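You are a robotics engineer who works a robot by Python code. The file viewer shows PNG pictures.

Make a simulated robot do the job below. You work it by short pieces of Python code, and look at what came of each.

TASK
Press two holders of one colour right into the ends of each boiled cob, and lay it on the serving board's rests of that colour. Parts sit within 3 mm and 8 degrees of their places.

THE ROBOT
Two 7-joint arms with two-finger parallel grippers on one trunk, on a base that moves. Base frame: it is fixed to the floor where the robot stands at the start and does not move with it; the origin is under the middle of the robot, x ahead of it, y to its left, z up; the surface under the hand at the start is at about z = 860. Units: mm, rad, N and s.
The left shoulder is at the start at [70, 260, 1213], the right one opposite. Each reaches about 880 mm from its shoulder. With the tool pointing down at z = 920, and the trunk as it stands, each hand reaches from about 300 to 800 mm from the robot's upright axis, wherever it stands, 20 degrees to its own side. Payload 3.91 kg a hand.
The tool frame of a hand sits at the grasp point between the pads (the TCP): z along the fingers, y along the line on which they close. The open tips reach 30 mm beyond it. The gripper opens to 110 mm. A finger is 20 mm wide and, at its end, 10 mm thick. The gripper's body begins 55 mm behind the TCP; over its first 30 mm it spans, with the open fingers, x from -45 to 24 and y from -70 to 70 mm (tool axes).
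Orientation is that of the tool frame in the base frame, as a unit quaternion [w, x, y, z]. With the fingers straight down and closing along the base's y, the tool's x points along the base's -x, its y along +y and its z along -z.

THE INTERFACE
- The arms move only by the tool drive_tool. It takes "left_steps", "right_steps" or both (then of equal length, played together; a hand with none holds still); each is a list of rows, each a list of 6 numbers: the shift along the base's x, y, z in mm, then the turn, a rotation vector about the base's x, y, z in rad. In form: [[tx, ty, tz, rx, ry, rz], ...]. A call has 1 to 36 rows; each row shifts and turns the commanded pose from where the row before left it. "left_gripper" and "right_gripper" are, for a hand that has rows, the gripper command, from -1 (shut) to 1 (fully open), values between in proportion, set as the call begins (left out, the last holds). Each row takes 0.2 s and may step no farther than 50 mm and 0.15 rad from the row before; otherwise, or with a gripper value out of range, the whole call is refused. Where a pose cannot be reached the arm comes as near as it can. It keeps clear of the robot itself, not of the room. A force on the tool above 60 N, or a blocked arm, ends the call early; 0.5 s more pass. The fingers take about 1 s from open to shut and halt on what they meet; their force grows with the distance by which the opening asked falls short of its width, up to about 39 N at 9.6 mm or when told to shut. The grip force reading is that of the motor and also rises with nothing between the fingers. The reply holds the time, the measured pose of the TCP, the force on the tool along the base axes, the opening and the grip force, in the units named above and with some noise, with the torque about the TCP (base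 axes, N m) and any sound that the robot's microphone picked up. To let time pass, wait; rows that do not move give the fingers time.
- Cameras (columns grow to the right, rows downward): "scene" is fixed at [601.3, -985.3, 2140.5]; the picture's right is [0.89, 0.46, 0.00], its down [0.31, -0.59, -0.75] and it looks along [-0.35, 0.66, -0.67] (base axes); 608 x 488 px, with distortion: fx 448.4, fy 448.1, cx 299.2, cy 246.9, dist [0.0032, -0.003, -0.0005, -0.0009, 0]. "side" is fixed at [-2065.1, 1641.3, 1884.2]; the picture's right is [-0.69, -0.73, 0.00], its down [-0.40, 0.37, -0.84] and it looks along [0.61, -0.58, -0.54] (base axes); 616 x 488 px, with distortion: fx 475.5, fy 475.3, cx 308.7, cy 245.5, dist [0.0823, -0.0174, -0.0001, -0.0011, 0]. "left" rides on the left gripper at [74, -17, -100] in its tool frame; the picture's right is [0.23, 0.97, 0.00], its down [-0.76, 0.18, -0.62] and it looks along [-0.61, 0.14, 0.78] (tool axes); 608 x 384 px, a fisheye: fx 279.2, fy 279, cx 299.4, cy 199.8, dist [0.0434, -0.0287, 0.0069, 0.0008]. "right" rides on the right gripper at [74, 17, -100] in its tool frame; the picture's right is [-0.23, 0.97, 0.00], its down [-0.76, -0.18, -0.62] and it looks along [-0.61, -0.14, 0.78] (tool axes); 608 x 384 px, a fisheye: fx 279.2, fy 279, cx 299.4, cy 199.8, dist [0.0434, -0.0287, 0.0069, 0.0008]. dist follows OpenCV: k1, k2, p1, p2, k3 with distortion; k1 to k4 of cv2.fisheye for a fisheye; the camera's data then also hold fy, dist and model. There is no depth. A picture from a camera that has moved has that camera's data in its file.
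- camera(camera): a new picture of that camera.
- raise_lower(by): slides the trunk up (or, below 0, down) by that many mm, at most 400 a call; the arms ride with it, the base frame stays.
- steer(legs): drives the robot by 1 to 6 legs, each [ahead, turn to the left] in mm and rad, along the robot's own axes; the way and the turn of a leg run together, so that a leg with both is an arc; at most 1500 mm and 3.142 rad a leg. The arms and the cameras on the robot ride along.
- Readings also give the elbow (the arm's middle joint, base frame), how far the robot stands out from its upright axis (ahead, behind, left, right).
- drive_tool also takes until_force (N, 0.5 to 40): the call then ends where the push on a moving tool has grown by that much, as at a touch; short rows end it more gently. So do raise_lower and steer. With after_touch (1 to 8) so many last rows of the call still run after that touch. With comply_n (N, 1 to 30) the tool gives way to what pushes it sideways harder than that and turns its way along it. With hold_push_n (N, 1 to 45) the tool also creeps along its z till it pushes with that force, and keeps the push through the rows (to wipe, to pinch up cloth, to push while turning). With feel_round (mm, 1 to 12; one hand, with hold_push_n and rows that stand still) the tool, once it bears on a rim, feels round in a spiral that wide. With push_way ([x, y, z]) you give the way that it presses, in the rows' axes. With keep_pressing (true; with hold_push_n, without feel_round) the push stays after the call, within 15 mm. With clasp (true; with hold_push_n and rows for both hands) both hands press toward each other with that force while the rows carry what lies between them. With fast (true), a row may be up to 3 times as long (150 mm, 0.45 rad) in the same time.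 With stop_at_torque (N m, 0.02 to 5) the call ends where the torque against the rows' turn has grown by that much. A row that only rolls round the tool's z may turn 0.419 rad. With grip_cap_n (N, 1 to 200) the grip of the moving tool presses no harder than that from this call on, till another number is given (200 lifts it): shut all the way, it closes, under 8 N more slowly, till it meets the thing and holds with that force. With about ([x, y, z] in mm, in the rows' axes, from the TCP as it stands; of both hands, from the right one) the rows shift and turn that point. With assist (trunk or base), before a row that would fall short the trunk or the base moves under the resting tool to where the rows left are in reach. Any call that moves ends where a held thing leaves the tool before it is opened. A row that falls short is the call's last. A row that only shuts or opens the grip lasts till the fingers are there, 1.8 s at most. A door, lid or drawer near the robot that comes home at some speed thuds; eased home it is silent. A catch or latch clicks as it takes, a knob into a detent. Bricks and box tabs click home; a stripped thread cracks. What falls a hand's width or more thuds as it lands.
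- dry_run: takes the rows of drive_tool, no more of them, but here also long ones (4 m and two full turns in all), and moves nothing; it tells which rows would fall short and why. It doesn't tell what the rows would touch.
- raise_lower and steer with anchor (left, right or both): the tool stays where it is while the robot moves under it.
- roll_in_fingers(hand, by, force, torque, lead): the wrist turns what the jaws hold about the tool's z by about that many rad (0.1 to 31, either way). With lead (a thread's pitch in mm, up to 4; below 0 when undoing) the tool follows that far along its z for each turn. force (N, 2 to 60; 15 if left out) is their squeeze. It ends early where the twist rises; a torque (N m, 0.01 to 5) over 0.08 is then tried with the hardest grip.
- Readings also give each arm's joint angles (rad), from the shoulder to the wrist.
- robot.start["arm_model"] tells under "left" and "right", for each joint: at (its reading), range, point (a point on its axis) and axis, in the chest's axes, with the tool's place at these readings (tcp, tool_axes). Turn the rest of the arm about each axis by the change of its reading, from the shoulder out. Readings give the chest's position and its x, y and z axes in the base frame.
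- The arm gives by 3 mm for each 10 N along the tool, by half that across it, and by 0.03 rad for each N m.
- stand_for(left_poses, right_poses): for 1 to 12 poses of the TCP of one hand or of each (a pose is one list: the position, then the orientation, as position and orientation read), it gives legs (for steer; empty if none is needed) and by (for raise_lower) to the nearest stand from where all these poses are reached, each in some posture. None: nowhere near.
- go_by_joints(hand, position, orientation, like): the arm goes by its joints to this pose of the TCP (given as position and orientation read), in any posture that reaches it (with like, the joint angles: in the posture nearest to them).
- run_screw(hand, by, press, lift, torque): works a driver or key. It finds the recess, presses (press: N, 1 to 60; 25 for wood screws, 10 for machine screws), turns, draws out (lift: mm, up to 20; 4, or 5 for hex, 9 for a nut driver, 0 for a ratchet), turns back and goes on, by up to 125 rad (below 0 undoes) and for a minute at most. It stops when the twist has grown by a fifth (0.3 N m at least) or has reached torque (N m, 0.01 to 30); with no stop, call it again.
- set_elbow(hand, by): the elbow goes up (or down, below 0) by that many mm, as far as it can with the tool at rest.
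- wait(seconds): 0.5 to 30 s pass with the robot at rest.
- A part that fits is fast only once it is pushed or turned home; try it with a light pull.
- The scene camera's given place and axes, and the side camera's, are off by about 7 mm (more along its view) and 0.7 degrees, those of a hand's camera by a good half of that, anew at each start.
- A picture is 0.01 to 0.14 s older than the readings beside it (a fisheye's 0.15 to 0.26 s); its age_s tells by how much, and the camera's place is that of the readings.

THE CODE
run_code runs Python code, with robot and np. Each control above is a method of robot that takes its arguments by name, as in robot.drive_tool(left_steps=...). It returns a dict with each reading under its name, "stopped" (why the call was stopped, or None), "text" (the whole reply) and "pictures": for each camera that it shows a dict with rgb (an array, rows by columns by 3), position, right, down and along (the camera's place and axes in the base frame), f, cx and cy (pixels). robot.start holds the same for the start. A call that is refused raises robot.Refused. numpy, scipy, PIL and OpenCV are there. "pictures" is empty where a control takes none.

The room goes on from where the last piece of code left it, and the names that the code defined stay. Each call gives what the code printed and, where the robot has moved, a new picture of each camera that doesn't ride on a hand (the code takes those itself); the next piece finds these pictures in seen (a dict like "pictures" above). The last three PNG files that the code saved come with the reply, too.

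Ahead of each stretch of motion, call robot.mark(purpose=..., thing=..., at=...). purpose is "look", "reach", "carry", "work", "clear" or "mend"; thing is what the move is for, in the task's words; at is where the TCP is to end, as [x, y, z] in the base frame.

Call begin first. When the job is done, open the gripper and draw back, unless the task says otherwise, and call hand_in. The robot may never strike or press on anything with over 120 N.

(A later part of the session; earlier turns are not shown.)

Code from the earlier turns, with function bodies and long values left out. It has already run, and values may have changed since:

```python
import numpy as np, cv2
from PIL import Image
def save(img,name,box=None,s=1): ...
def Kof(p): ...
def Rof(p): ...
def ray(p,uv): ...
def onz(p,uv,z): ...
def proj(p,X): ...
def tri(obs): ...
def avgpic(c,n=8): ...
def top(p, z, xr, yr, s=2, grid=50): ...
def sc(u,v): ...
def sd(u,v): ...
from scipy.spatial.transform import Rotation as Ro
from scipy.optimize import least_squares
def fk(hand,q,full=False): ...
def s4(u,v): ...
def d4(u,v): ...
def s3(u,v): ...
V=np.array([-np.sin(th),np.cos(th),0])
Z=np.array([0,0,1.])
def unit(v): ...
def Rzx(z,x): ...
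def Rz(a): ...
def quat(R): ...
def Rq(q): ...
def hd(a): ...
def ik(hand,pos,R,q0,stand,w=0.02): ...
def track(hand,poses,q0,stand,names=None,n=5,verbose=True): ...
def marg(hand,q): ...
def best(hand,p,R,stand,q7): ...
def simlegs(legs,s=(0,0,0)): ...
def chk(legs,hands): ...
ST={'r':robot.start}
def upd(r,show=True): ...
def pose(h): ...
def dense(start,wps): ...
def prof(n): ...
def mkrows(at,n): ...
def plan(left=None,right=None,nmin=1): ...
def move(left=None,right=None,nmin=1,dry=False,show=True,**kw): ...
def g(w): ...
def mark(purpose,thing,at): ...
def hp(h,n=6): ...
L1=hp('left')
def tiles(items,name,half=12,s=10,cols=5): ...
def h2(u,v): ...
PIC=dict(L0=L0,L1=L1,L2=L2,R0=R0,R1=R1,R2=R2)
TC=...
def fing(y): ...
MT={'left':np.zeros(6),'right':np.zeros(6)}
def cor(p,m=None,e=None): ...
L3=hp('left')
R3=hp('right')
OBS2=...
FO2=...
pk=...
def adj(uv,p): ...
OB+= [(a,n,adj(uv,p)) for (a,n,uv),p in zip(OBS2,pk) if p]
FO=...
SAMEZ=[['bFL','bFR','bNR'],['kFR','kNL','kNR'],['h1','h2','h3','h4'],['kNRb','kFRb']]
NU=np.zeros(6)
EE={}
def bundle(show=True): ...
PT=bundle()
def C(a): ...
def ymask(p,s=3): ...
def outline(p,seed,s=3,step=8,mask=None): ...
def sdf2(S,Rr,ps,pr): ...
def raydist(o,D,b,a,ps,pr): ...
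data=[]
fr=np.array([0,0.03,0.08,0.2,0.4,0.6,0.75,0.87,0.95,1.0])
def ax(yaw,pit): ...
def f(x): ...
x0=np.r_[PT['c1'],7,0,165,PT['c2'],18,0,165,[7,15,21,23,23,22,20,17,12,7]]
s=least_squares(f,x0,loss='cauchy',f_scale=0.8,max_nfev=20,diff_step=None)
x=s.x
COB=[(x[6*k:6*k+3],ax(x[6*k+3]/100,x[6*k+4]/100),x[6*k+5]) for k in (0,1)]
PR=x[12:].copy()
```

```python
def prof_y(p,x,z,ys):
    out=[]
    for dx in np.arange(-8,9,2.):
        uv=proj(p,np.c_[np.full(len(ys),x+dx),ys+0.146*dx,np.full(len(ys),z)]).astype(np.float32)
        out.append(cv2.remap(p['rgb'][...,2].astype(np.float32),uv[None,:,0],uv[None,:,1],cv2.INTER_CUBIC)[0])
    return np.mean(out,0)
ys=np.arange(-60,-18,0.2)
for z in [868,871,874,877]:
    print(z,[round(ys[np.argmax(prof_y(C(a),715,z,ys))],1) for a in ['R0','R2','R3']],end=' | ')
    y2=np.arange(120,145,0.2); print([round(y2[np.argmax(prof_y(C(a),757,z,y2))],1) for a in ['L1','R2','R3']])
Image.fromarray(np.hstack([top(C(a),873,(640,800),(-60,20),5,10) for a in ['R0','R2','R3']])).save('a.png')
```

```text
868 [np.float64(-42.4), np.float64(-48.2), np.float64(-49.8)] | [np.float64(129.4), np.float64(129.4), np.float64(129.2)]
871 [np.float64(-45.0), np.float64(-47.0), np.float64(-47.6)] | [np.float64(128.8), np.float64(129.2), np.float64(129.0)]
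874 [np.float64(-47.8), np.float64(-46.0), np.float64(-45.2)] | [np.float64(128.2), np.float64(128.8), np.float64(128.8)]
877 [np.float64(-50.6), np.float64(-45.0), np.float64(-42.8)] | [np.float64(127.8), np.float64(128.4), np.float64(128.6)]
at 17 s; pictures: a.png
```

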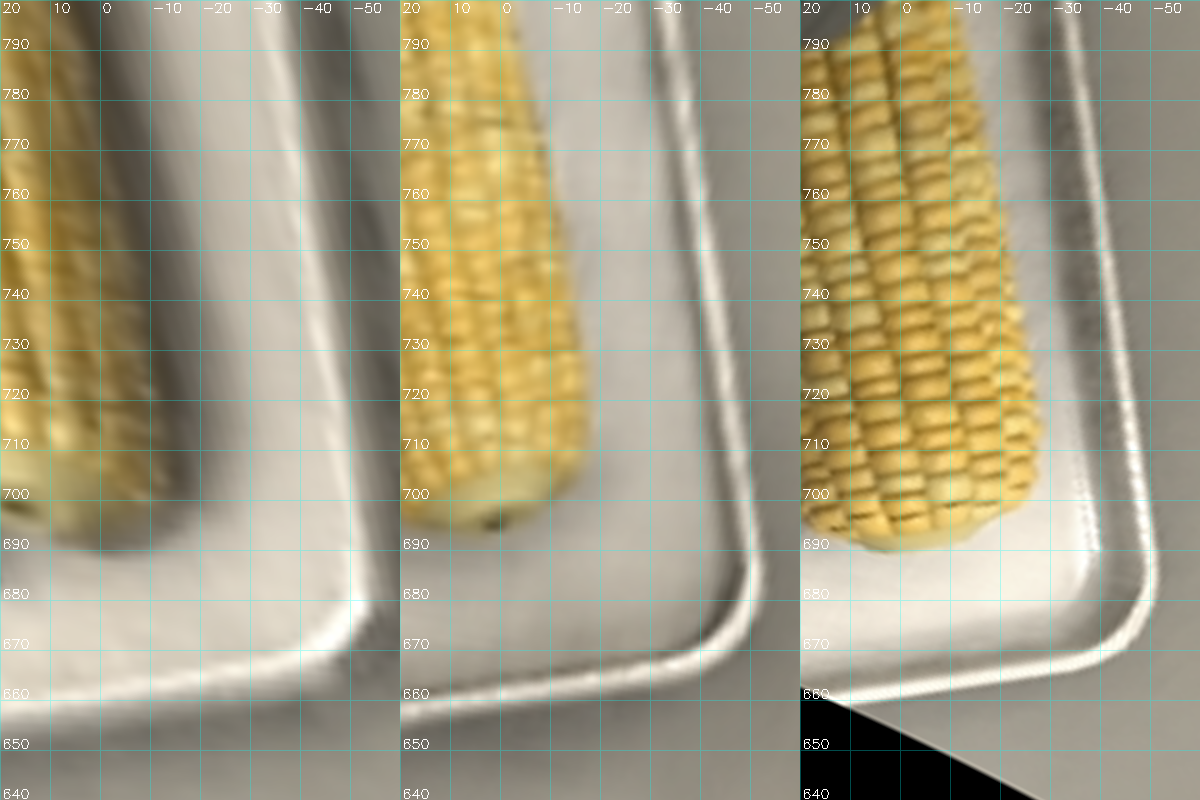

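```python
def tcp_from(p):
    T=cor(TC[p['hand']]); R=Rof(p).T@Rof(T); return p['position']-R@T['position'],R
OFF={}
for a in ['L3','R3']:
    t,R=tcp_from(C(a)); OFF[PIC[a]['hand']]=t-PIC[a]['tp']; print(a,t,OFF[PIC[a]['hand']],Ro.from_matrix(R@PIC[a]['tR'].T).as_rotvec()*1000)
a1=hd(3.75); gc=np.array([757,94.1,885.5]); zt=unit(-Z+0.1*np.cross(Z,a1)); RG=Rzx(zt,-a1); pG=gc-19*zt-OFF['right']
zh=unit(-Z+0.17*V); RH=Rzx(zh,-V)
def hgrasp(n): return np.r_[PT[n][:2],910]-17*zh
pH=hgrasp('h2')-OFF['left']
print(pG,pH)
mark('reach','boiled cob and red holder',pG)
move(left=[(pH+[0,0,45],RH),(pH,RH)],right=[(pG+[0,0,36],RG),(pG,RG)],left_gripper=g(32),right_gripper=g(60),nmin=7)
L4=hp('left'); R4=hp('right'); PIC.update(L4=L4,R4=R4)
for a in ['L4','R4']: print(tcp_from(C(a))[0])
def draw(p,name,lines,s=2,box=None):
    im=p['rgb']; o=np.zeros(2)
    if box: im=im[box[1]:box[3],box[0]:box[2]]; o=np.array(box[:2])
    im=cv2.resize(np.ascontiguousarray(im),None,fx=s,fy=s,interpolation=cv2.INTER_CUBIC)
    for k,X in enumerate(lines):
        for q in np.atleast_2d(proj(p,X)): cv2.circle(im,tuple(int(round(v)) for v in (q-o+.5)*s-.5),1,[(0,255,0),(255,0,255),(0,255,255),(255,255,255)][k%4],-1)
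    if name: Image.fromarray(im).save(name)
    return im
def ring(c,a,r,n=24):
    a=unit(a); e=unit(np.cross(a,[0.3,0.9,0.2])); f_=np.cross(a,e); t=np.linspace(0,2*np.pi,n,endpoint=False)[:,None]
    return np.array(c)+r*(np.cos(t)*e+np.sin(t)*f_)
t,R=tcp_from(C('L4'))
draw(C('L4'),'a.png',[np.vstack([ring(PT[n],Z,6.5) for n in ['h1','h2','h3']]),np.array([t+17*R[:,2]+Z*k for k in range(-22,25,2)])],3,(150,0,450,300))
t,R=tcp_from(C('R4'))
draw(C('R4'),'b.png',[np.array([t+R@[k,y,19] for k in range(-70,70,5) for y in (-22.3,0,22.3)])],2);
```

```text
L3 [ 727.73  390.56 1010.17] [-0.27  1.36  0.97] [ 1.6  -0.33  0.15]
R3 [766.8   90.04 973.62] [1.8  0.94 0.52] [-1.68  1.98  0.98]
[755.32  91.28 903.88] [728.64 383.24 925.79]
t 18.3 stopped: None
left [727.8 383.6 925.1] z [-0.017, 0.17, -0.985] x [0.147, -0.974, -0.17] F [0.0, -0.2, -0.4] T [0.0, -0.01, 0.01] w 31.8 0.0 
    q [ 1.75 -0.35 -2.49  0.76 -1.1   0.72 -1.97] elb [500.9, 431.7, 1247.1]
right [755.9  92.8 905.6] z [-0.005, 0.102, -0.995] x [-0.998, -0.068, -0.001] F [-0.7, -0.4, 0.3] T [-0.01, -0.01, 0.02] w 59.8 0.0 
    q [ 1.74  0.46 -2.11  1.33 -1.06  0.31  2.57] elb [582.9, -79.7, 1251.8]
[728.58 383.97 926.48]
[757.19  91.82 905.37]
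at 18 s; pictures: scene, side, a.png, b.png
```

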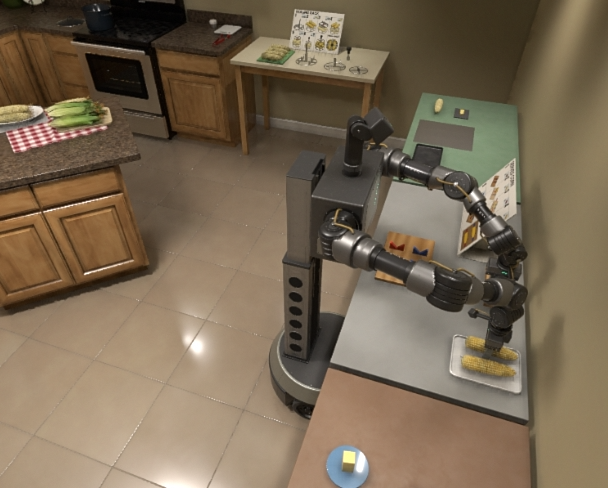

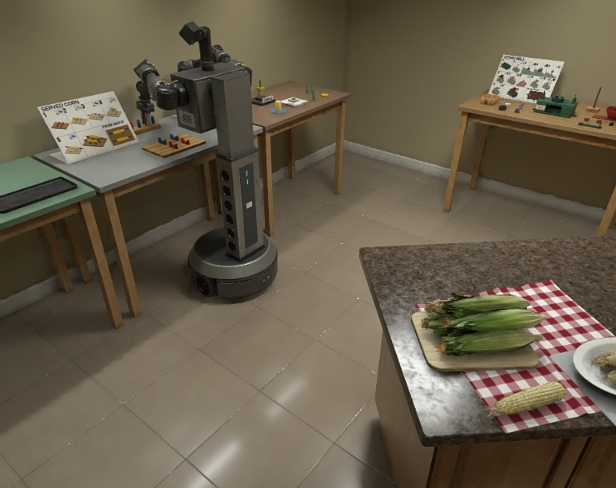

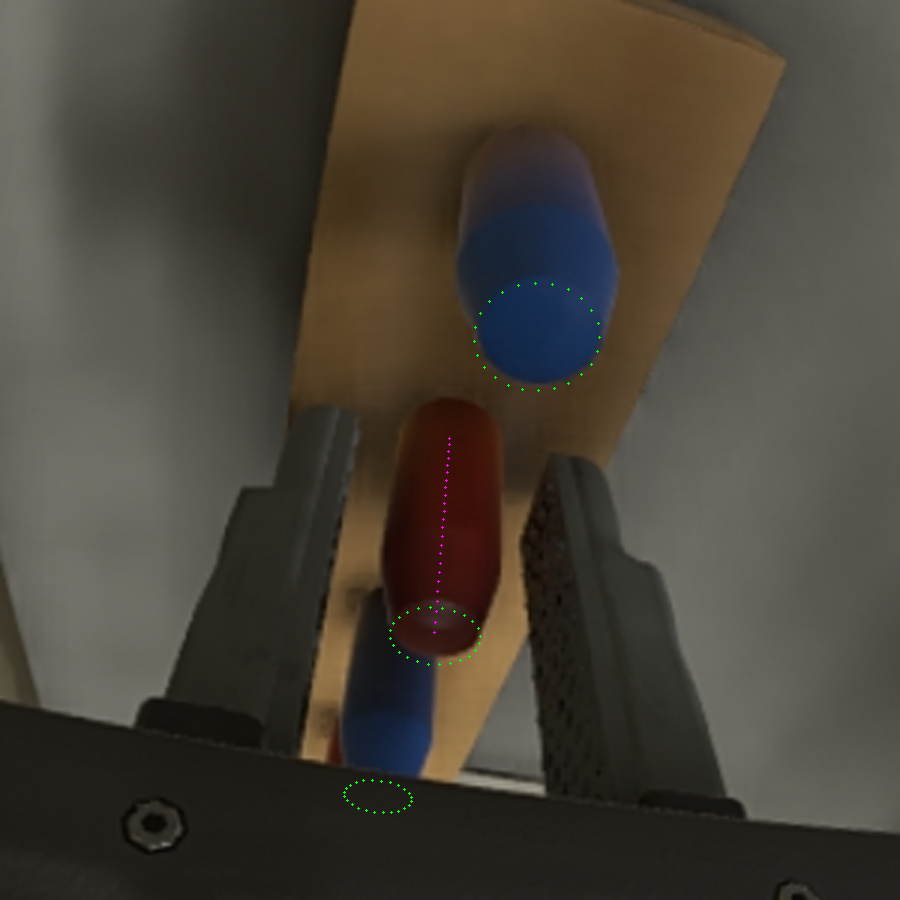

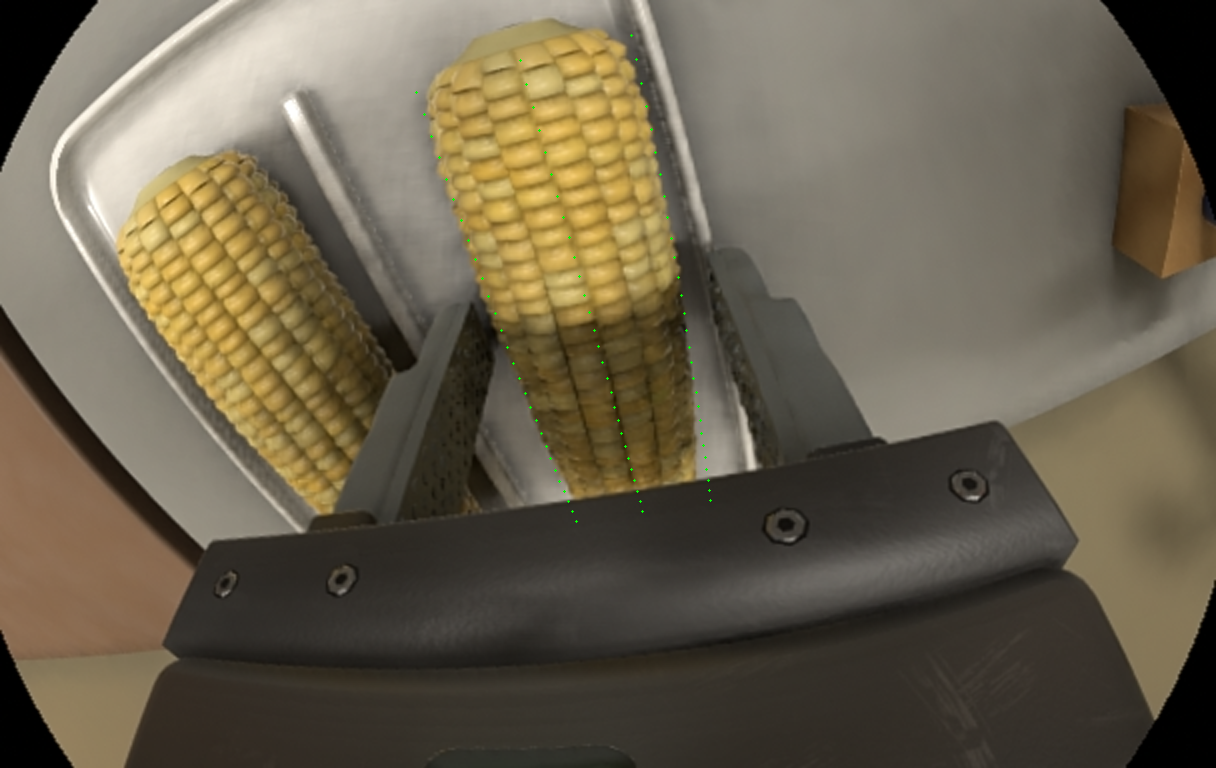

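```python
Z6=[0.,0,0,0,0,0]
r=upd(robot.drive_tool(left_steps=[Z6],right_steps=[Z6],left_gripper=-1,right_gripper=-1))
L5=hp('left'); R5=hp('right'); PIC.update(L5=L5,R5=R5)
for a in ['L5','R5']: print(tcp_from(C(a))[0])
t,R=tcp_from(C('L5'))
draw(C('L5'),'a.png',[np.vstack([ring(PT[n],Z,6.5) for n in ['h1','h2','h3']]),np.array([t+17*R[:,2]+Z*k for k in range(-22,25,2)])],3,(150,0,450,300))
t,R=tcp_from(C('R5'))
draw(C('R5'),'b.png',[np.array([t+R@[k,y,19] for k in range(-70,70,5) for y in (-22.3,0,22.3)])],2);
```

```text
t 19.9 stopped: None
left [728.7 384.1 925.8] z [-0.015, 0.168, -0.986] x [0.147, -0.975, -0.169] F [0.7, -0.5, -0.1] T [0.0, 0.0, 0.02] w 17.2 38.8 
    q [ 1.75 -0.35 -2.49  0.76 -1.1   0.73 -1.97] elb [500.9, 431.7, 1247.1]
right [756.2  92.4 906.1] z [-0.009, 0.102, -0.995] x [-0.998, -0.068, 0.003] F [-0.5, 0.2, 0.7] T [0.04, -0.02, 0.02] w 42.2 38.0 
    q [ 1.74  0.46 -2.11  1.33 -1.06  0.31  2.56] elb [582.9, -79.7, 1251.8]
[728.37 383.82 928.2 ]
[756.1   91.13 906.1 ]
at 20 s; pictures: scene, side, a.png, b.png
```

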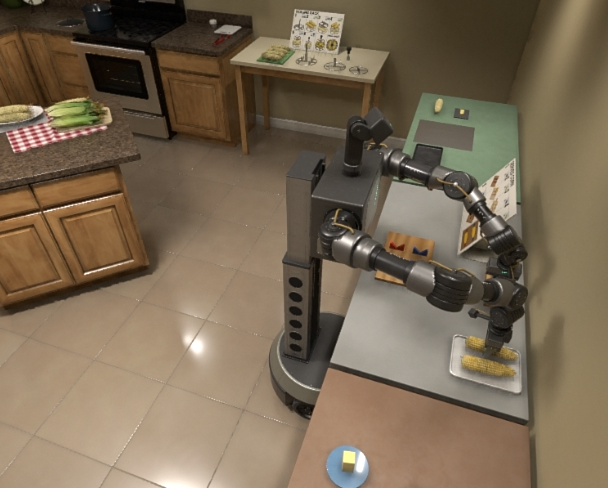

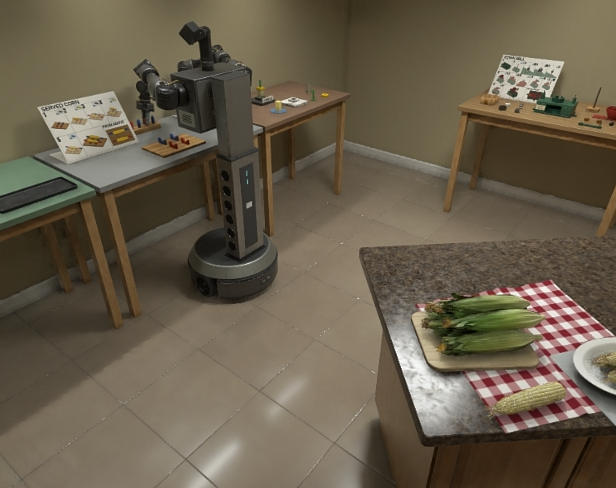

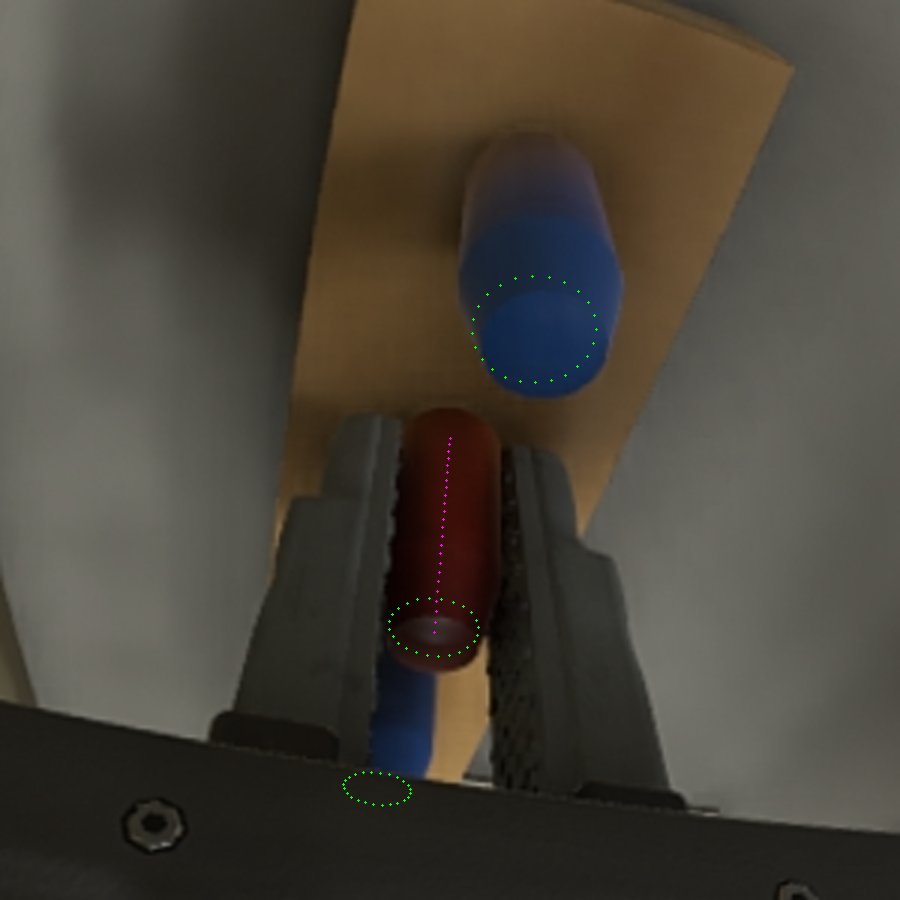

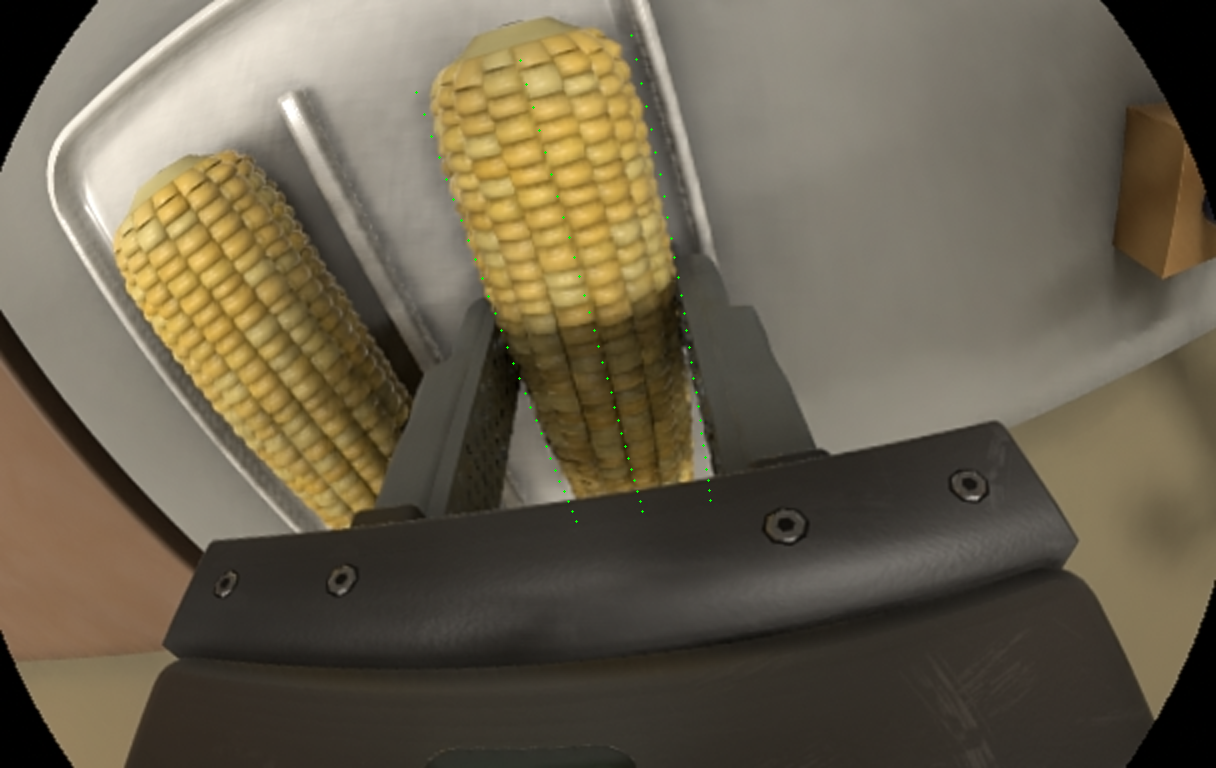

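```python
def look(tag,hands=('left','right'),n=2):
    rs=[];ps={h:[] for h in hands}
    for i in range(n):
        rs.append(robot.wait(seconds=0.5))
        for h in hands:
            for k in range(2): ps[h].append(robot.camera(camera=h)['pictures'][h])
    r=dict(rs[-1])
    for h in ['left','right']:
        r[h+'_position']=np.mean([q[h+'_position'] for q in rs],0)
        r[h+'_orientation']=quat(Ro.from_matrix([Rq(q[h+'_orientation']) for q in rs]).mean().as_matrix())
        r[h+'_ft_force']=np.mean([q[h+'_ft_force'] for q in rs],0).round(2)
    ST['r']=r
    for h in hands:
        p=dict(ps[h][-1]); p['rgb']=np.mean([q['rgb'].astype(float) for q in ps[h]],0).round().astype(np.uint8)
        for k in ['position','right','down','along']: p[k]=np.mean([q[k] for q in ps[h]],0)
        p['hand']=h; p['tp'],p['tR']=pose(h); p['w']=r[h+'_grip_width']; p['other']=pose('left' if h=='right' else 'right')
        PIC[h[0].upper()+tag]=p
        print(h,'reading',p['tp'],'from cam',tcp_from(cor(p))[0],'F',r[h+'_ft_force'],'T',r[h+'_torque'],'w',p['w'],'spread',np.ptp([q['position'] for q in ps[h]],axis=0),np.ptp([q[h+'_position'] for q in rs],axis=0))
aA=hd(60); sideA=np.cross(aA,Z); A=np.array([590,330,1020.])
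RT=Rzx(aA,-Z); RB=Rzx(aA,Z); RM=Rzx(aA,sideA)
def slerp(Ra,Rb,t): return Ro.from_rotvec(Ro.from_matrix(Rb@Ra.T).as_rotvec()*t).as_matrix()@Ra
pl,Rl=pose('left'); pr,Rr=pose('right')
LW=[(pl+[0,0,36],None,3),(pl+[-5,-3,110],None),((655,345,1192),None)]
RW=[(pr+[0,0,45],None,2.5),((690,170,1020),slerp(Rr,RT,0.35)),(A-20*aA,RT)]
move(left=LW,right=RW,dry=True)
a=plan(LW,RW); p1=pl.copy(); p2=pr.copy(); R2_=Rr.copy()
for u,v in zip(a['left_steps'],a['right_steps']):
    p1+=u[:3]; p2+=v[:3]; R2_=Ro.from_rotvec(v[3:]).as_matrix()@R2_
    print(p1.round(),p2.round(),'tip',(p2+R2_@[-91,0,20]).round(),'butt',(p2+R2_@[72,0,20]).round(),'cam',(p2+R2_@[95,17,-100]).round())
```

```text
rows 17 left hand would fall short: row 13, 14, 15 (row 13: the arm would meet the robot's body; short by 12.0 mm and 0.0 rad; the last pose is in reach with the trunk moved by 50.0 mm; with assist the robot looks for a place from which the rows are in reach)
[729. 384. 926.] [756.  92. 913.] tip [847. 101. 893.] butt [684.  90. 893.] cam [ 661.   93. 1014.]
[729. 384. 929.] [756.  92. 927.] tip [847. 101. 907.] butt [684.  90. 907.] cam [ 661.   93. 1029.]
[729. 384. 935.] [756.  92. 945.] tip [847. 101. 925.] butt [684.  90. 926.] cam [ 661.   93. 1047.]
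[729. 384. 945.] [753.  96. 963.] tip [845. 108. 950.] butt [683.  91. 938.] cam [ 651.   88. 1057.]
[729. 384. 956.] [741. 110. 984.] tip [832. 128. 982.] butt [674. 104. 951.] cam [ 630.   92. 1065.]
[729. 384. 970.] [ 722.  132. 1003.] tip [ 812.  154. 1013.] butt [660. 124. 962.] cam [ 604.  102. 1070.]
[727. 383. 994.] [ 703.  155. 1016.] tip [ 790.  181. 1037.] butt [646. 147. 968.] cam [ 580.  115. 1068.]
[ 725.  382. 1021.] [ 687.  174. 1020.] tip [ 769.  203. 1052.] butt [636. 166. 966.] cam [ 561.  125. 1055.]
[ 723.  380. 1044.] [ 673.  191. 1020.] tip [ 749.  222. 1063.] butt [629. 185. 960.] cam [ 547.  134. 1037.]
[ 718.  378. 1067.] [ 659.  209. 1020.] tip [ 728.  241. 1073.] butt [622. 204. 955.] cam [ 536.  144. 1020.]
[ 712.  375. 1089.] [ 645.  226. 1020.] tip [ 707.  258. 1082.] butt [616. 223. 951.] cam [ 527.  156. 1002.]
[ 704.  370. 1110.] [ 632.  244. 1020.] tip [ 684.  274. 1091.] butt [611. 244. 948.] cam [520. 168. 985.]
[ 694.  365. 1131.] [ 618.  261. 1020.] tip [ 661.  290. 1098.] butt [605. 265. 947.] cam [516. 183. 968.]
[ 682.  359. 1152.] [ 605.  278. 1020.] tip [ 637.  304. 1104.] butt [600. 286. 946.] cam [514. 198. 952.]
[ 669.  352. 1172.] [ 592.  295. 1020.] tip [ 614.  317. 1108.] butt [595. 308. 946.] cam [514. 216. 938.]
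[ 659.  347. 1186.] [ 584.  308. 1020.] tip [ 597.  326. 1110.] butt [592. 323. 947.] cam [515. 229. 929.]
[ 655.  345. 1192.] [ 580.  313. 1020.] tip [ 590.  330. 1111.] butt [590. 330. 948.] cam [515. 235. 925.]
at 20 s; pictures: scene, side
```

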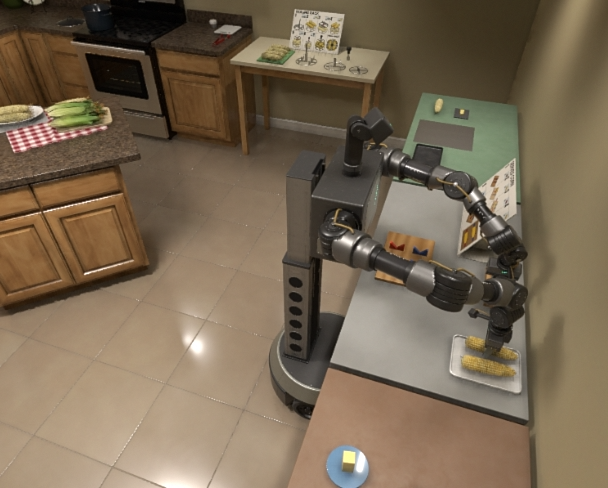

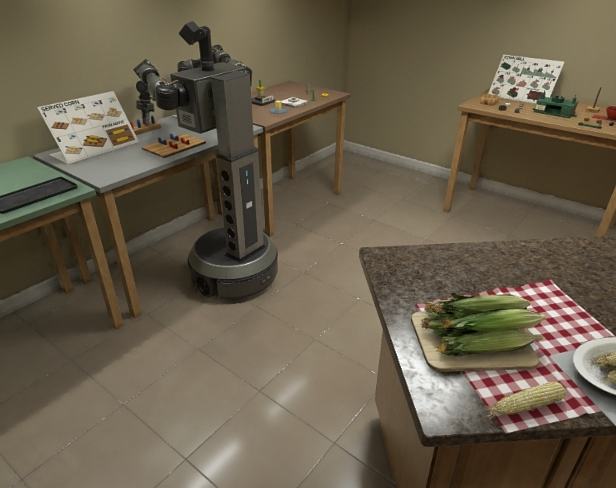

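```python
for LW in [[(pl+[0,0,36],None,3),(pl+[-5,0,200],None),((660,355,1195),None)],[(pl+[0,0,36],None,3),(pl+[-15,10,200],None),((660,365,1195),None)],[(pl+[0,0,36],None,3),(pl+[-15,10,200],None),((660,365,1195),None),((590,327,1185),None),((590,327,1140),None)]]:
    RW=[(pr+[0,0,45],None,4),((690,150,1020),slerp(Rr,RT,0.35)),(A-20*aA,RT)]
    move(left=LW,right=RW,dry=True); move(left=LW,dry=True)
move(right=RW+[(A-20*aA,RM),(A-20*aA+[0,0,15],RB)],dry=True) if False else None
print(robot.dry_run(right_steps=[list(np.r_[0,0,60,0,0,0.]),list(np.r_[A-20*aA-pr-[0,0,60],Ro.from_matrix(RT@Rr.T).as_rotvec()]),list(np.r_[0,0,0,Ro.from_matrix(RM@RT.T).as_rotvec()]),list(np.r_[0,0,15,Ro.from_matrix(RB@RM.T).as_rotvec()])]))
```

```text
rows 18 left hand would fall short: row 11, 12, 13, 14 (row 11: the arm would meet the robot's body; short by 4.0 mm and 0.0 rad; the last pose is in reach with the trunk moved by 50.0 mm; with assist the robot looks for a place from which the rows are in reach)
rows 11 left hand would fall short: row 7, 8 (row 7: the arm would meet the robot's body; short by 22.0 mm and 0.0 rad; the last pose is in reach with the trunk moved by 50.0 mm; with assist the robot looks for a place from which the rows are in reach)
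rows 18 left hand would fall short: row 14, 15 (row 14: the arm would meet the robot's body; short by 13.0 mm and 0.0 rad; the last pose is in reach with the trunk moved by 50.0 mm; with assist the robot looks for a place from which the rows are in reach)
rows 11 left hand would fall short: row 9 (row 9: the arm would meet the robot's body; short by 39.0 mm and 0.0 rad; the last pose is in reach with the trunk moved by 50.0 mm; with assist the robot looks for a place from which the rows are in reach)
rows 18 left hand would fall short: row 11, 12 (row 11: the arm would meet the robot's body; short by 26.0 mm and 0.0 rad; another posture of the arm reaches the last pose; with assist the robot looks for a place from which the rows are in reach)
rows 15 left hand would fall short: row 9, 10 (row 9: the arm would meet the robot's body; short by 18.0 mm and 0.0 rad; another posture of the arm reaches the last pose; with assist the robot looks for a place from which the rows are in reach)
{'stopped': None, 'text': 'every row is in reach', 'every row is in reach': '', 'pictures': {}}
at 20 s; pictures: scene, side
```

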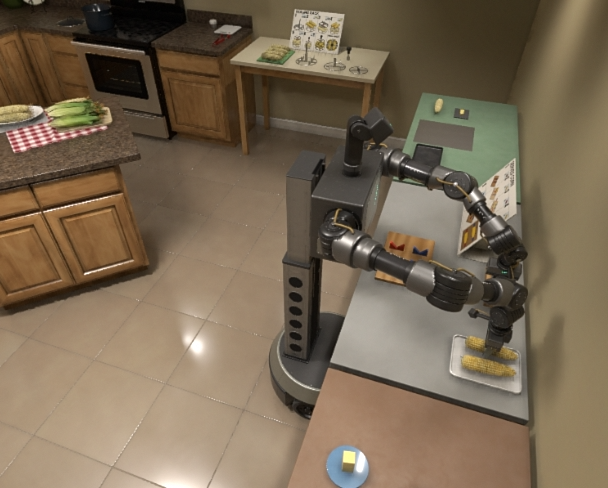

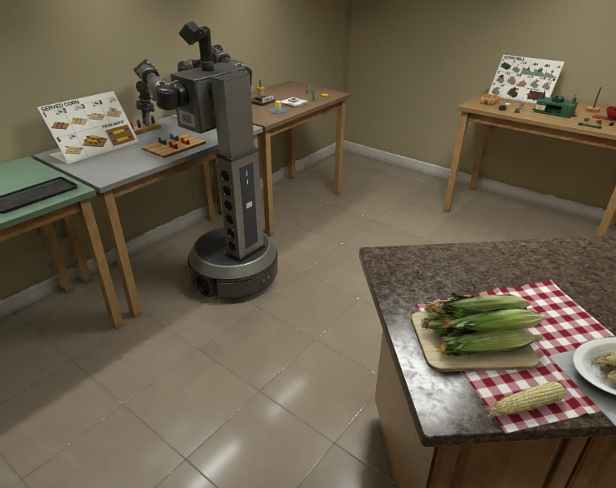

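```python
for mid,end,Ax in [((700,405,1050),(640,410,1195),(590,350)),((690,420,1050),(630,420,1195),(590,360)),((670,410,1040),(620,420,1195),(580,360)),((680,430,1040),(640,420,1195),(590,380))]:
    LW=[(pl+[0,0,36],None,3),(pl+[-8,3,75],None),(mid,None),(end,None),((Ax[0],Ax[1]-3,1185),None),((Ax[0],Ax[1]-3,1140),None)]
    A=np.array([Ax[0],Ax[1],1020.])
    RW=[(pr+[0,0,45],None,4),((690,150,1020),slerp(Rr,RT,0.35)),(A-20*aA,RT)]
    print(mid,end,Ax); move(left=LW,dry=True); move(left=LW[:4],right=RW,dry=True)
    print(robot.dry_run(right_steps=[list(np.r_[0,0,60,0,0,0.]),list(np.r_[A-20*aA-pr-[0,0,60],Ro.from_matrix(RT@Rr.T).as_rotvec()]),list(np.r_[0,0,0,Ro.from_matrix(RM@RT.T).as_rotvec()]),list(np.r_[0,0,15,Ro.from_matrix(RB@RM.T).as_rotvec()])])['text'])
```

```text
(700, 405, 1050) (640, 410, 1195) (590, 350)
rows 16 every row is in reach
rows 18 every row is in reach
every row is in reach
(690, 420, 1050) (630, 420, 1195) (590, 360)
rows 15 every row is in reach
rows 18 every row is in reach
every row is in reach
(670, 410, 1040) (620, 420, 1195) (580, 360)
rows 16 every row is in reach
rows 18 every row is in reach
every row is in reach
(680, 430, 1040) (640, 420, 1195) (590, 380)
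rows 16 every row is in reach
rows 18 every row is in reach
every row is in reach
at 20 s; pictures: scene, side
```

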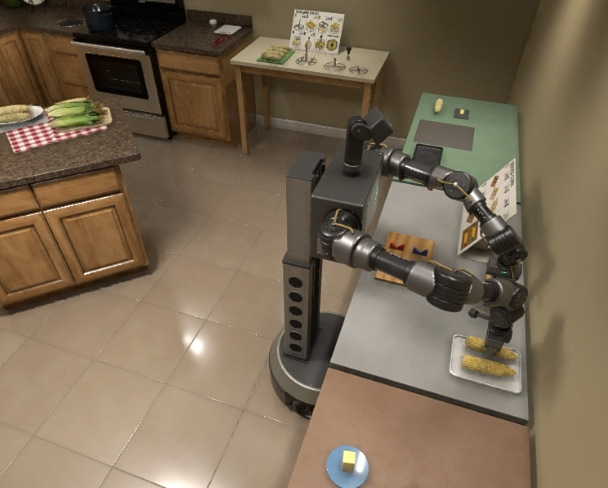

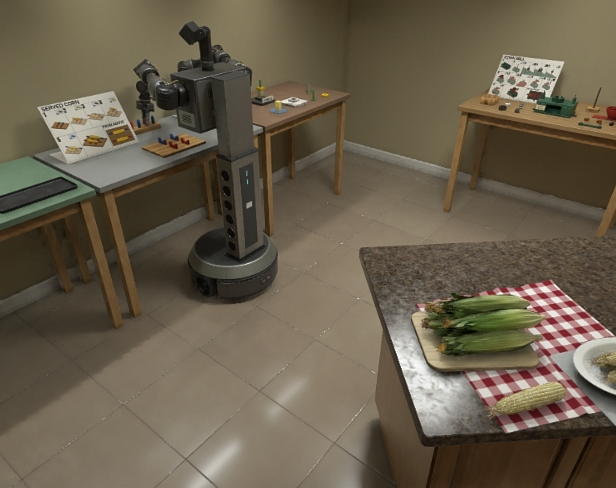

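```python
A=np.array([590,360,1020.])
mark('carry','boiled cob and red holder',A-20*aA)
move(left=[(pl+[0,0,42],None)],right=[(pr+[0,0,50],None)],nmin=5)
look('6',n=1)
save(PIC['L6']['rgb'],'a.png',(200,40,400,240),5); save(PIC['R6']['rgb'],'b.png',None,2)
```

```text
t 21.4 stopped: None
left [729.2 385.  968. ] z [-0.015, 0.168, -0.986] x [0.146, -0.975, -0.169] F [0.0, 0.2, -0.1] T [-0.02, -0.02, -0.02] w 17.2 38.9 
    q [ 1.83 -0.34 -2.47  0.81 -1.13  0.77 -1.98] elb [497.9, 435.1, 1281.4]
right [757.1  92.3 955.1] z [-0.009, 0.102, -0.995] x [-0.998, -0.068, 0.003] F [0.4, -0.4, -2.3] T [0.0, -0.01, 0.01] w 42.2 38.0 
    q [ 1.82  0.47 -2.08  1.36 -1.14  0.36  2.57] elb [577.3, -82.2, 1281.3]
left reading [729.1 384.9 968. ] from cam [728.99 385.27 968.45] F [ 0.5  0.2 -0.2] T [-0.02, 0.0, 0.0] w 17.2 spread [0. 0. 0.] [0. 0. 0.]
right reading [756.9  92.2 954.9] from cam [757.37  93.18 956.08] F [ 0.9  0.5 -1.8] T [-0.03, 0.02, 0.0] w 42.2 spread [0. 0. 0.] [0. 0. 0.]
at 22 s; pictures: scene, side, a.png, b.png
```

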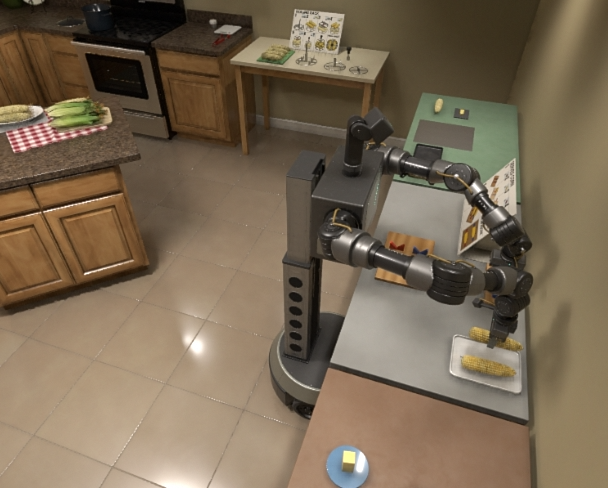

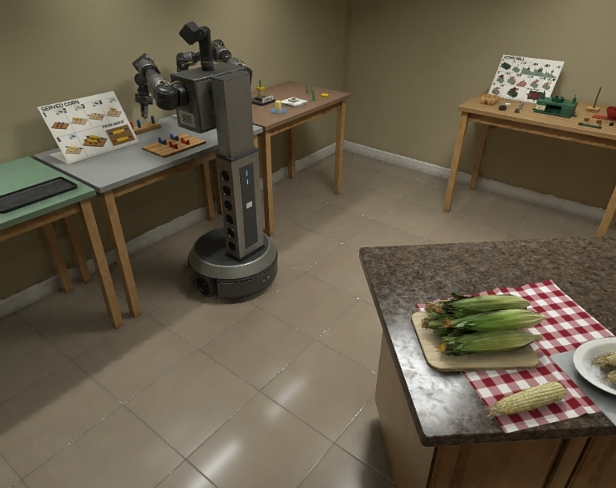

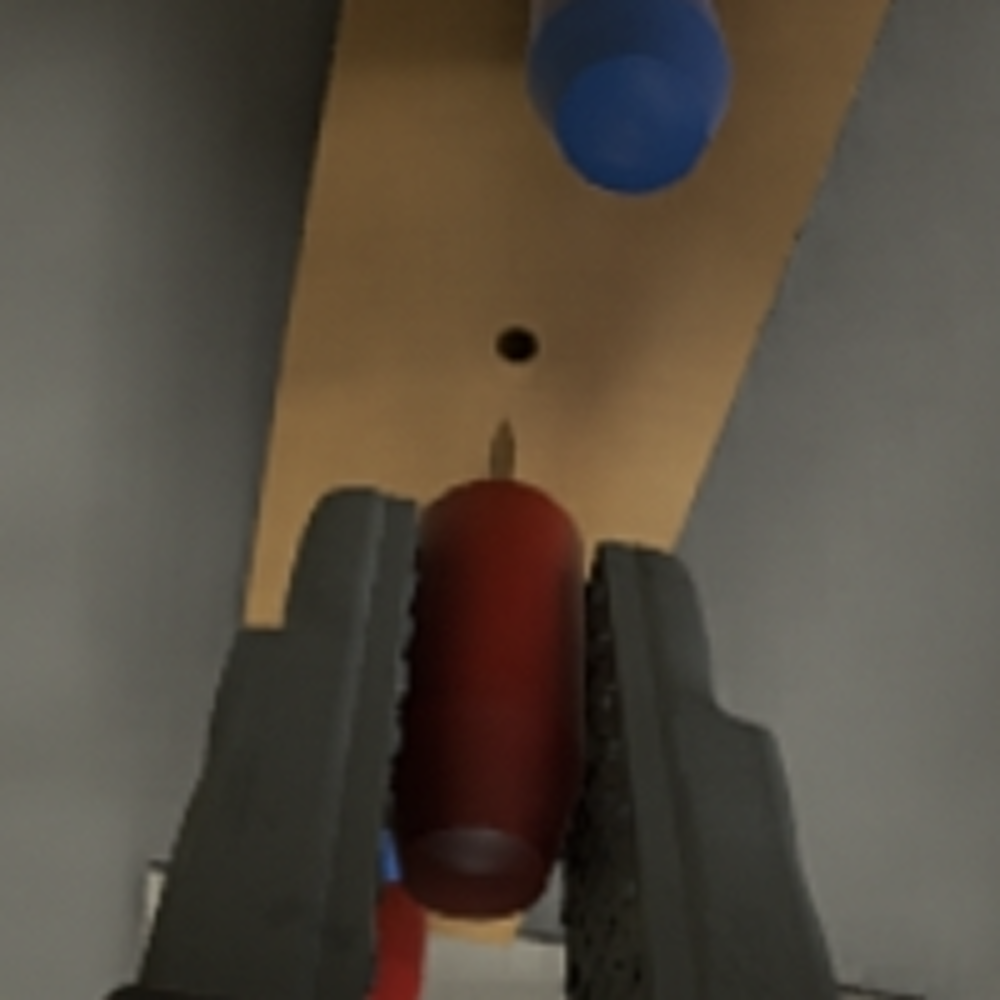

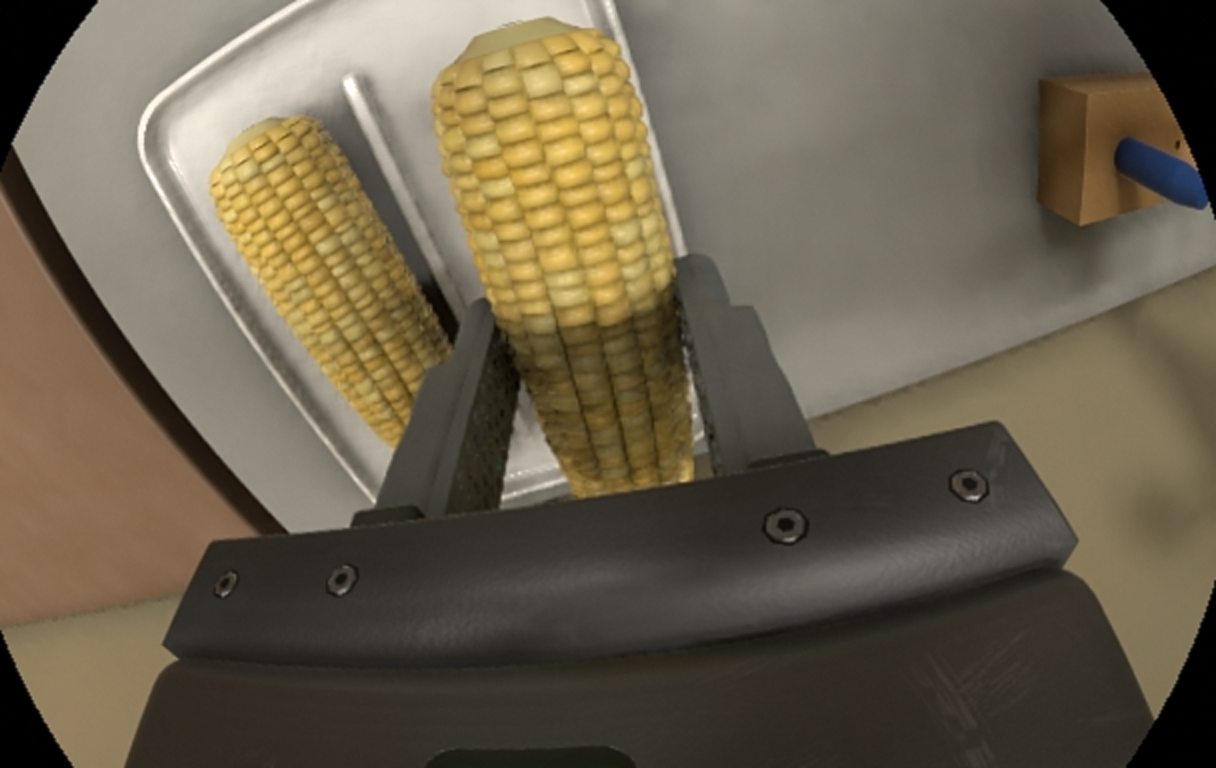

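```python
def cz(u,v,x0,y0,s): return (x0+(u+.5)/s-.5,y0+(v+.5)/s-.5)
OBS3=[('L5','h1',cz(543,344,150,0,3)),('L5','kNR',cz(795,68,150,0,3)),('L5','h2',cz(434,644,150,0,3)),('L6','h1',cz(636,125,200,40,5)),('L6','o2',cz(517,344,200,40,5)),('L6','kNL',cz(514,944,200,40,5)),('L6','kNR',proj(C('L6'),PT['kNR'])),
('R6','o2',h2(1178,145)),('R6','kNR',h2(1087,94)),('R6','kFR',h2(1081,226)),('R6','kNRb',h2(1040,79)),('R6','kFRb',h2(1038,204)),('R6','rib0',h2(349,76)),
('R5','kFR',h2(1164,278)),('R5','kNRb',h2(1127,106)),('R5','kFRb',h2(1114,244)),('R5','rib0',h2(285,94)),('L6','pin',cz(506,416,200,40,5))]
tiles([(PIC[a],uv,'%d %s %s'%(i,a,n)) for i,(a,n,uv) in enumerate(OBS3)],'a.png',half=10,s=10,cols=6)
tiles([(PIC[a],uv,'%d %s %s'%(i,a,n)) for i,(a,n,uv) in enumerate(OBS3) if n[0]=='h'],'b.png',half=25,s=8,cols=3)
```

```text
at 22 s; pictures: a.png, b.png
```

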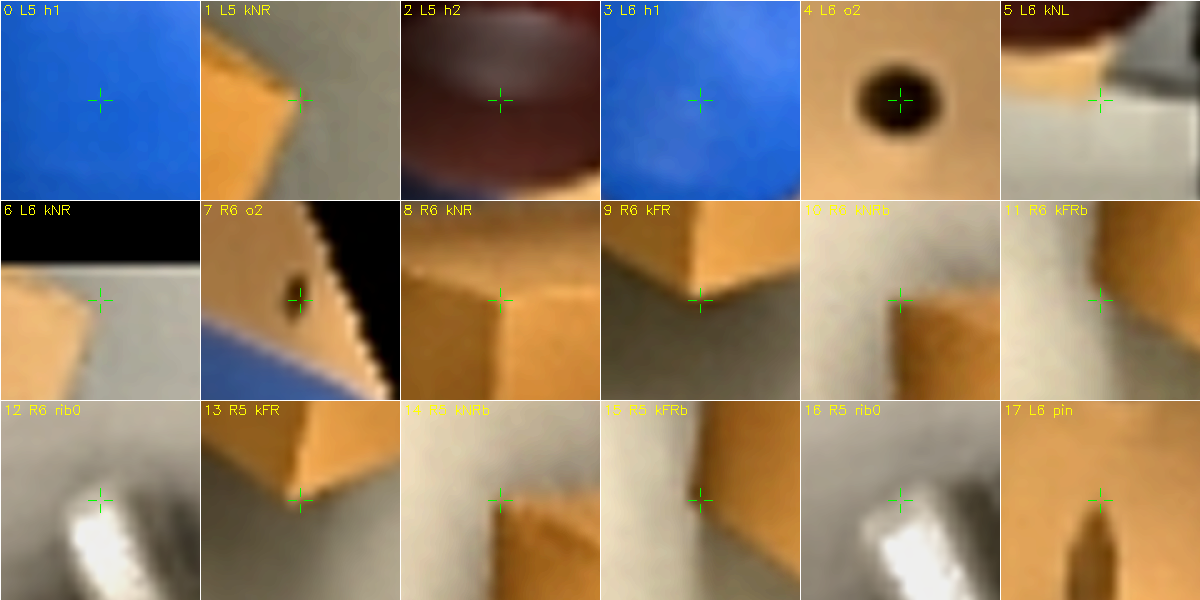

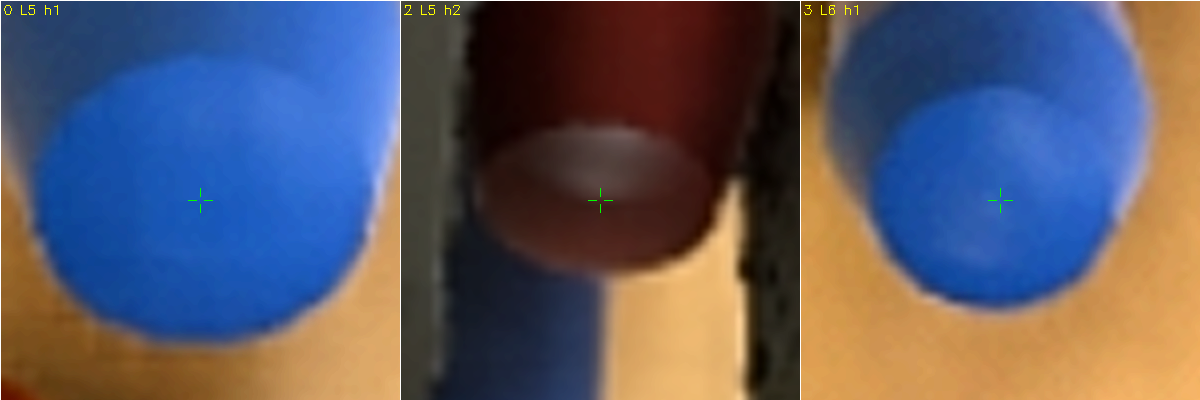

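```python
pk=[(104,104),(302,100),(97,104),(92,101),(899,101),(1097,98),(96,305),(295,299),(499,291),(692,300),(891,293),(1090,290),None,(288,506),(495,499),(690,503),None,None]
OB+= [(a,n,adj(uv,p)) for (a,n,uv),p in zip(OBS3,pk) if p and n!='h2']
SAMEZ[1].append('o2')
PIC['L5']['position']=PIC['L5']['position']+[0,0.5,-2]   # noisy sample; the neighbouring readings put it lower
PT=bundle()
pin_uv=adj(OBS3[-1][2],(1098,502)); top_uv=adj(OBS3[2][2],(97,104))
TL=cor(TC['left']); TR=cor(TC['right'])
t,R=tcp_from(C('L5')); top_t=R.T@(PT['h2']-t); bot_t=R.T@(PT['o2']-t); hax=unit(bot_t-top_t)
print('top',top_t,proj(TL,top_t),top_uv,'bottom',bot_t,'axis',np.round(hax,3).tolist(),np.round(R.T@-Z,3).tolist())
def online(p,uv,b,a):
    d=ray(p,uv); s_=np.linalg.lstsq(np.c_[d,-a],b-p['position'],rcond=None)[0]; return p['position']+d*s_[0],s_[1]
print('pin',online(TL,pin_uv,bot_t,hax))
t,R=tcp_from(C('R5')); print('butt',R.T@(PT['c1']-t),'tip',R.T@(COB[0][0]+COB[0][1]*COB[0][2]-t))
```

```text
left cam in tool [ 73.25 -16.01 -97.75] rot deg [-0.27  0.01 -0.12]
right cam in tool [ 69.57  16.55 -98.43] rot deg [-0.1   0.46 -0.23]
sd [0.26 0.63 0.8 ] [0.11 0.09 0.07] [0.26 0.66 0.8 ] [0.15 0.09 0.06] nu [-0.24  0.98 -0.44  0.07 -1.65] 2.1802937926455064
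rms px 0.2136638635139666 max 0.5660777584836012 fingers [-0.11 -0.28 -0.39  0.03  0.33 -0.38 -0.33  0.75 -0.28 -0.04  0.76  0.02 -0.01  0.3  -0.09 -0.47  0.71  0.56 -0.22 -0.21 -0.06 -0.66 -0.56 -0.23  0.04  0.4
 -0.09  0.6   0.46 -0.59]
L0 [0.36 0.01 0.62] [-0.45 -0.97  0.79]
L1 [-0.49 -0.29 -0.74] [-1.13  0.49  1.88]
L2 [ 0.26 -0.16 -0.19] [-0.25 -0.23 -1.81]
L3 [-0.27  1.43  0.16] [ 0.66  0.35 -0.4 ]
L5 [ 0.68 -0.03  0.25] [-0.12 -0.46  0.18]
L6 [-0.44 -0.4  -0.05] [ 0.51  0.55 -0.3 ]
R0 [0.1  0.06 0.16] [ 0.45 -0.26 -0.2 ]
R1 [ 0.04 -0.04 -0.04] [ 0.13 -0.1  -0.68]
R2 [ 0.24 -0.25  0.05] [-0.   -0.33 -0.37]
R3 [-1.08 -0.34  0.54] [-0.02  0.69  1.23]
R5 [ 0.63  0.16 -0.1 ] [-0.02 -0.4  -0.45]
R6 [-0.04 -0.14 -0.66] [-0.58  0.31  0.09]
bFL [453.6  563.07 875.1 ]
bFR [500.04 269.54 875.07]
bNR [304.48 239.68 875.13]
c1 [684.74  89.37 885.16]
c2 [690.91   3.09 885.  ]
card [559.14 526.87 865.77]
h1 [735.2  338.15 934.67]
h2 [727.58 387.54 934.67]
h3 [720.43 437.43 934.68]
h4 [713.01 487.18 934.61]
kFR [769.66 313.11 888.93]
kFRb [769.27 312.37 859.97]
kNL [678.78 511.76 888.88]
kNR [709.93 303.43 888.97]
kNRb [710.04 303.36 859.95]
o2 [727.89 387.67 888.92]
rib0 [685.92  33.2  869.85]
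top [-4.82  0.91 -7.55] [296.51 213.21] [294.03 214.73] bottom [ 2.93  1.   37.55] axis [0.169, 0.002, 0.986] [0.171, 0.009, 0.985]
pin (array([ 7.04,  0.1 , 62.43]), np.float64(25.21322745685843))
butt [72.01  0.72 21.01] tip [-91.37   0.94  19.05]
at 22 s; pictures: none, as the robot has not moved
```

```python
PIN=np.array([7.0,0.1,62.4]); HAX=unit([0.172,0,0.985])
pl,Rl=pose('left'); pr,Rr=pose('right')
LW=[(pl+[-10,4,40],None),((700,415,1070),None),((650,392,1195),RH)]
RW=[((700,135,1020),slerp(Rr,RT,0.3),1.3),(A-20*aA,RT)]
a=plan(LW,RW); p1=pl.copy(); p2=pr.copy(); R2_=Rr.copy()
for u,v in zip(a['left_steps'],a['right_steps']):
    p1+=u[:3]; p2+=v[:3]; R2_=Ro.from_rotvec(v[3:]).as_matrix()@R2_; tip=p2+R2_@[-91,0,20]
    d=[np.linalg.norm(tip-p1-Rl@q) for q in (PIN,[0,0,10],[74,-17,-100],[24,70,-55])]
    assert min(d)>60,(d,p1,p2)
move(left=LW,right=RW)
look('7',n=1)
save(PIC['L7']['rgb'],'a.png',None,2); save(PIC['R7']['rgb'],'b.png',None,2)
```

```text
t 25.3 stopped: None
left [ 649.1  390.7 1194.4] z [-0.021, 0.165, -0.986] x [0.144, -0.975, -0.167] F [-0.4, -0.4, -0.6] T [0.03, 0.01, 0.01] w 17.2 38.5 
    q [ 2.37 -0.22 -2.31  1.19 -1.28  1.   -1.98] elb [420.0, 463.2, 1458.2]
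right [ 579.2  342.7 1019.6] z [0.503, 0.864, 0.005] x [0.0, 0.005, -1.0] F [-0.6, -0.7, -1.6] T [-0.02, 0.05, -0.02] w 42.2 38.3 
    q [ 0.92  0.56 -1.63  2.21  0.55 -0.56  0.72] elb [504.8, -124.1, 1004.7]
left reading [ 649.3  390.9 1194. ] from cam [ 648.71  390.19 1195.76] F [-0.6  0.3  0.3] T [0.01, 0.06, 0.0] w 17.2 spread [0. 0. 0.] [0. 0. 0.]
right reading [ 579.   342.8 1019.4] from cam [ 578.85  341.59 1020.34] F [-0.2 -0.7 -1.6] T [-0.04, 0.05, 0.01] w 42.2 spread [0. 0. 0.] [0. 0. 0.]
at 26 s; pictures: scene, side, a.png, b.png
```

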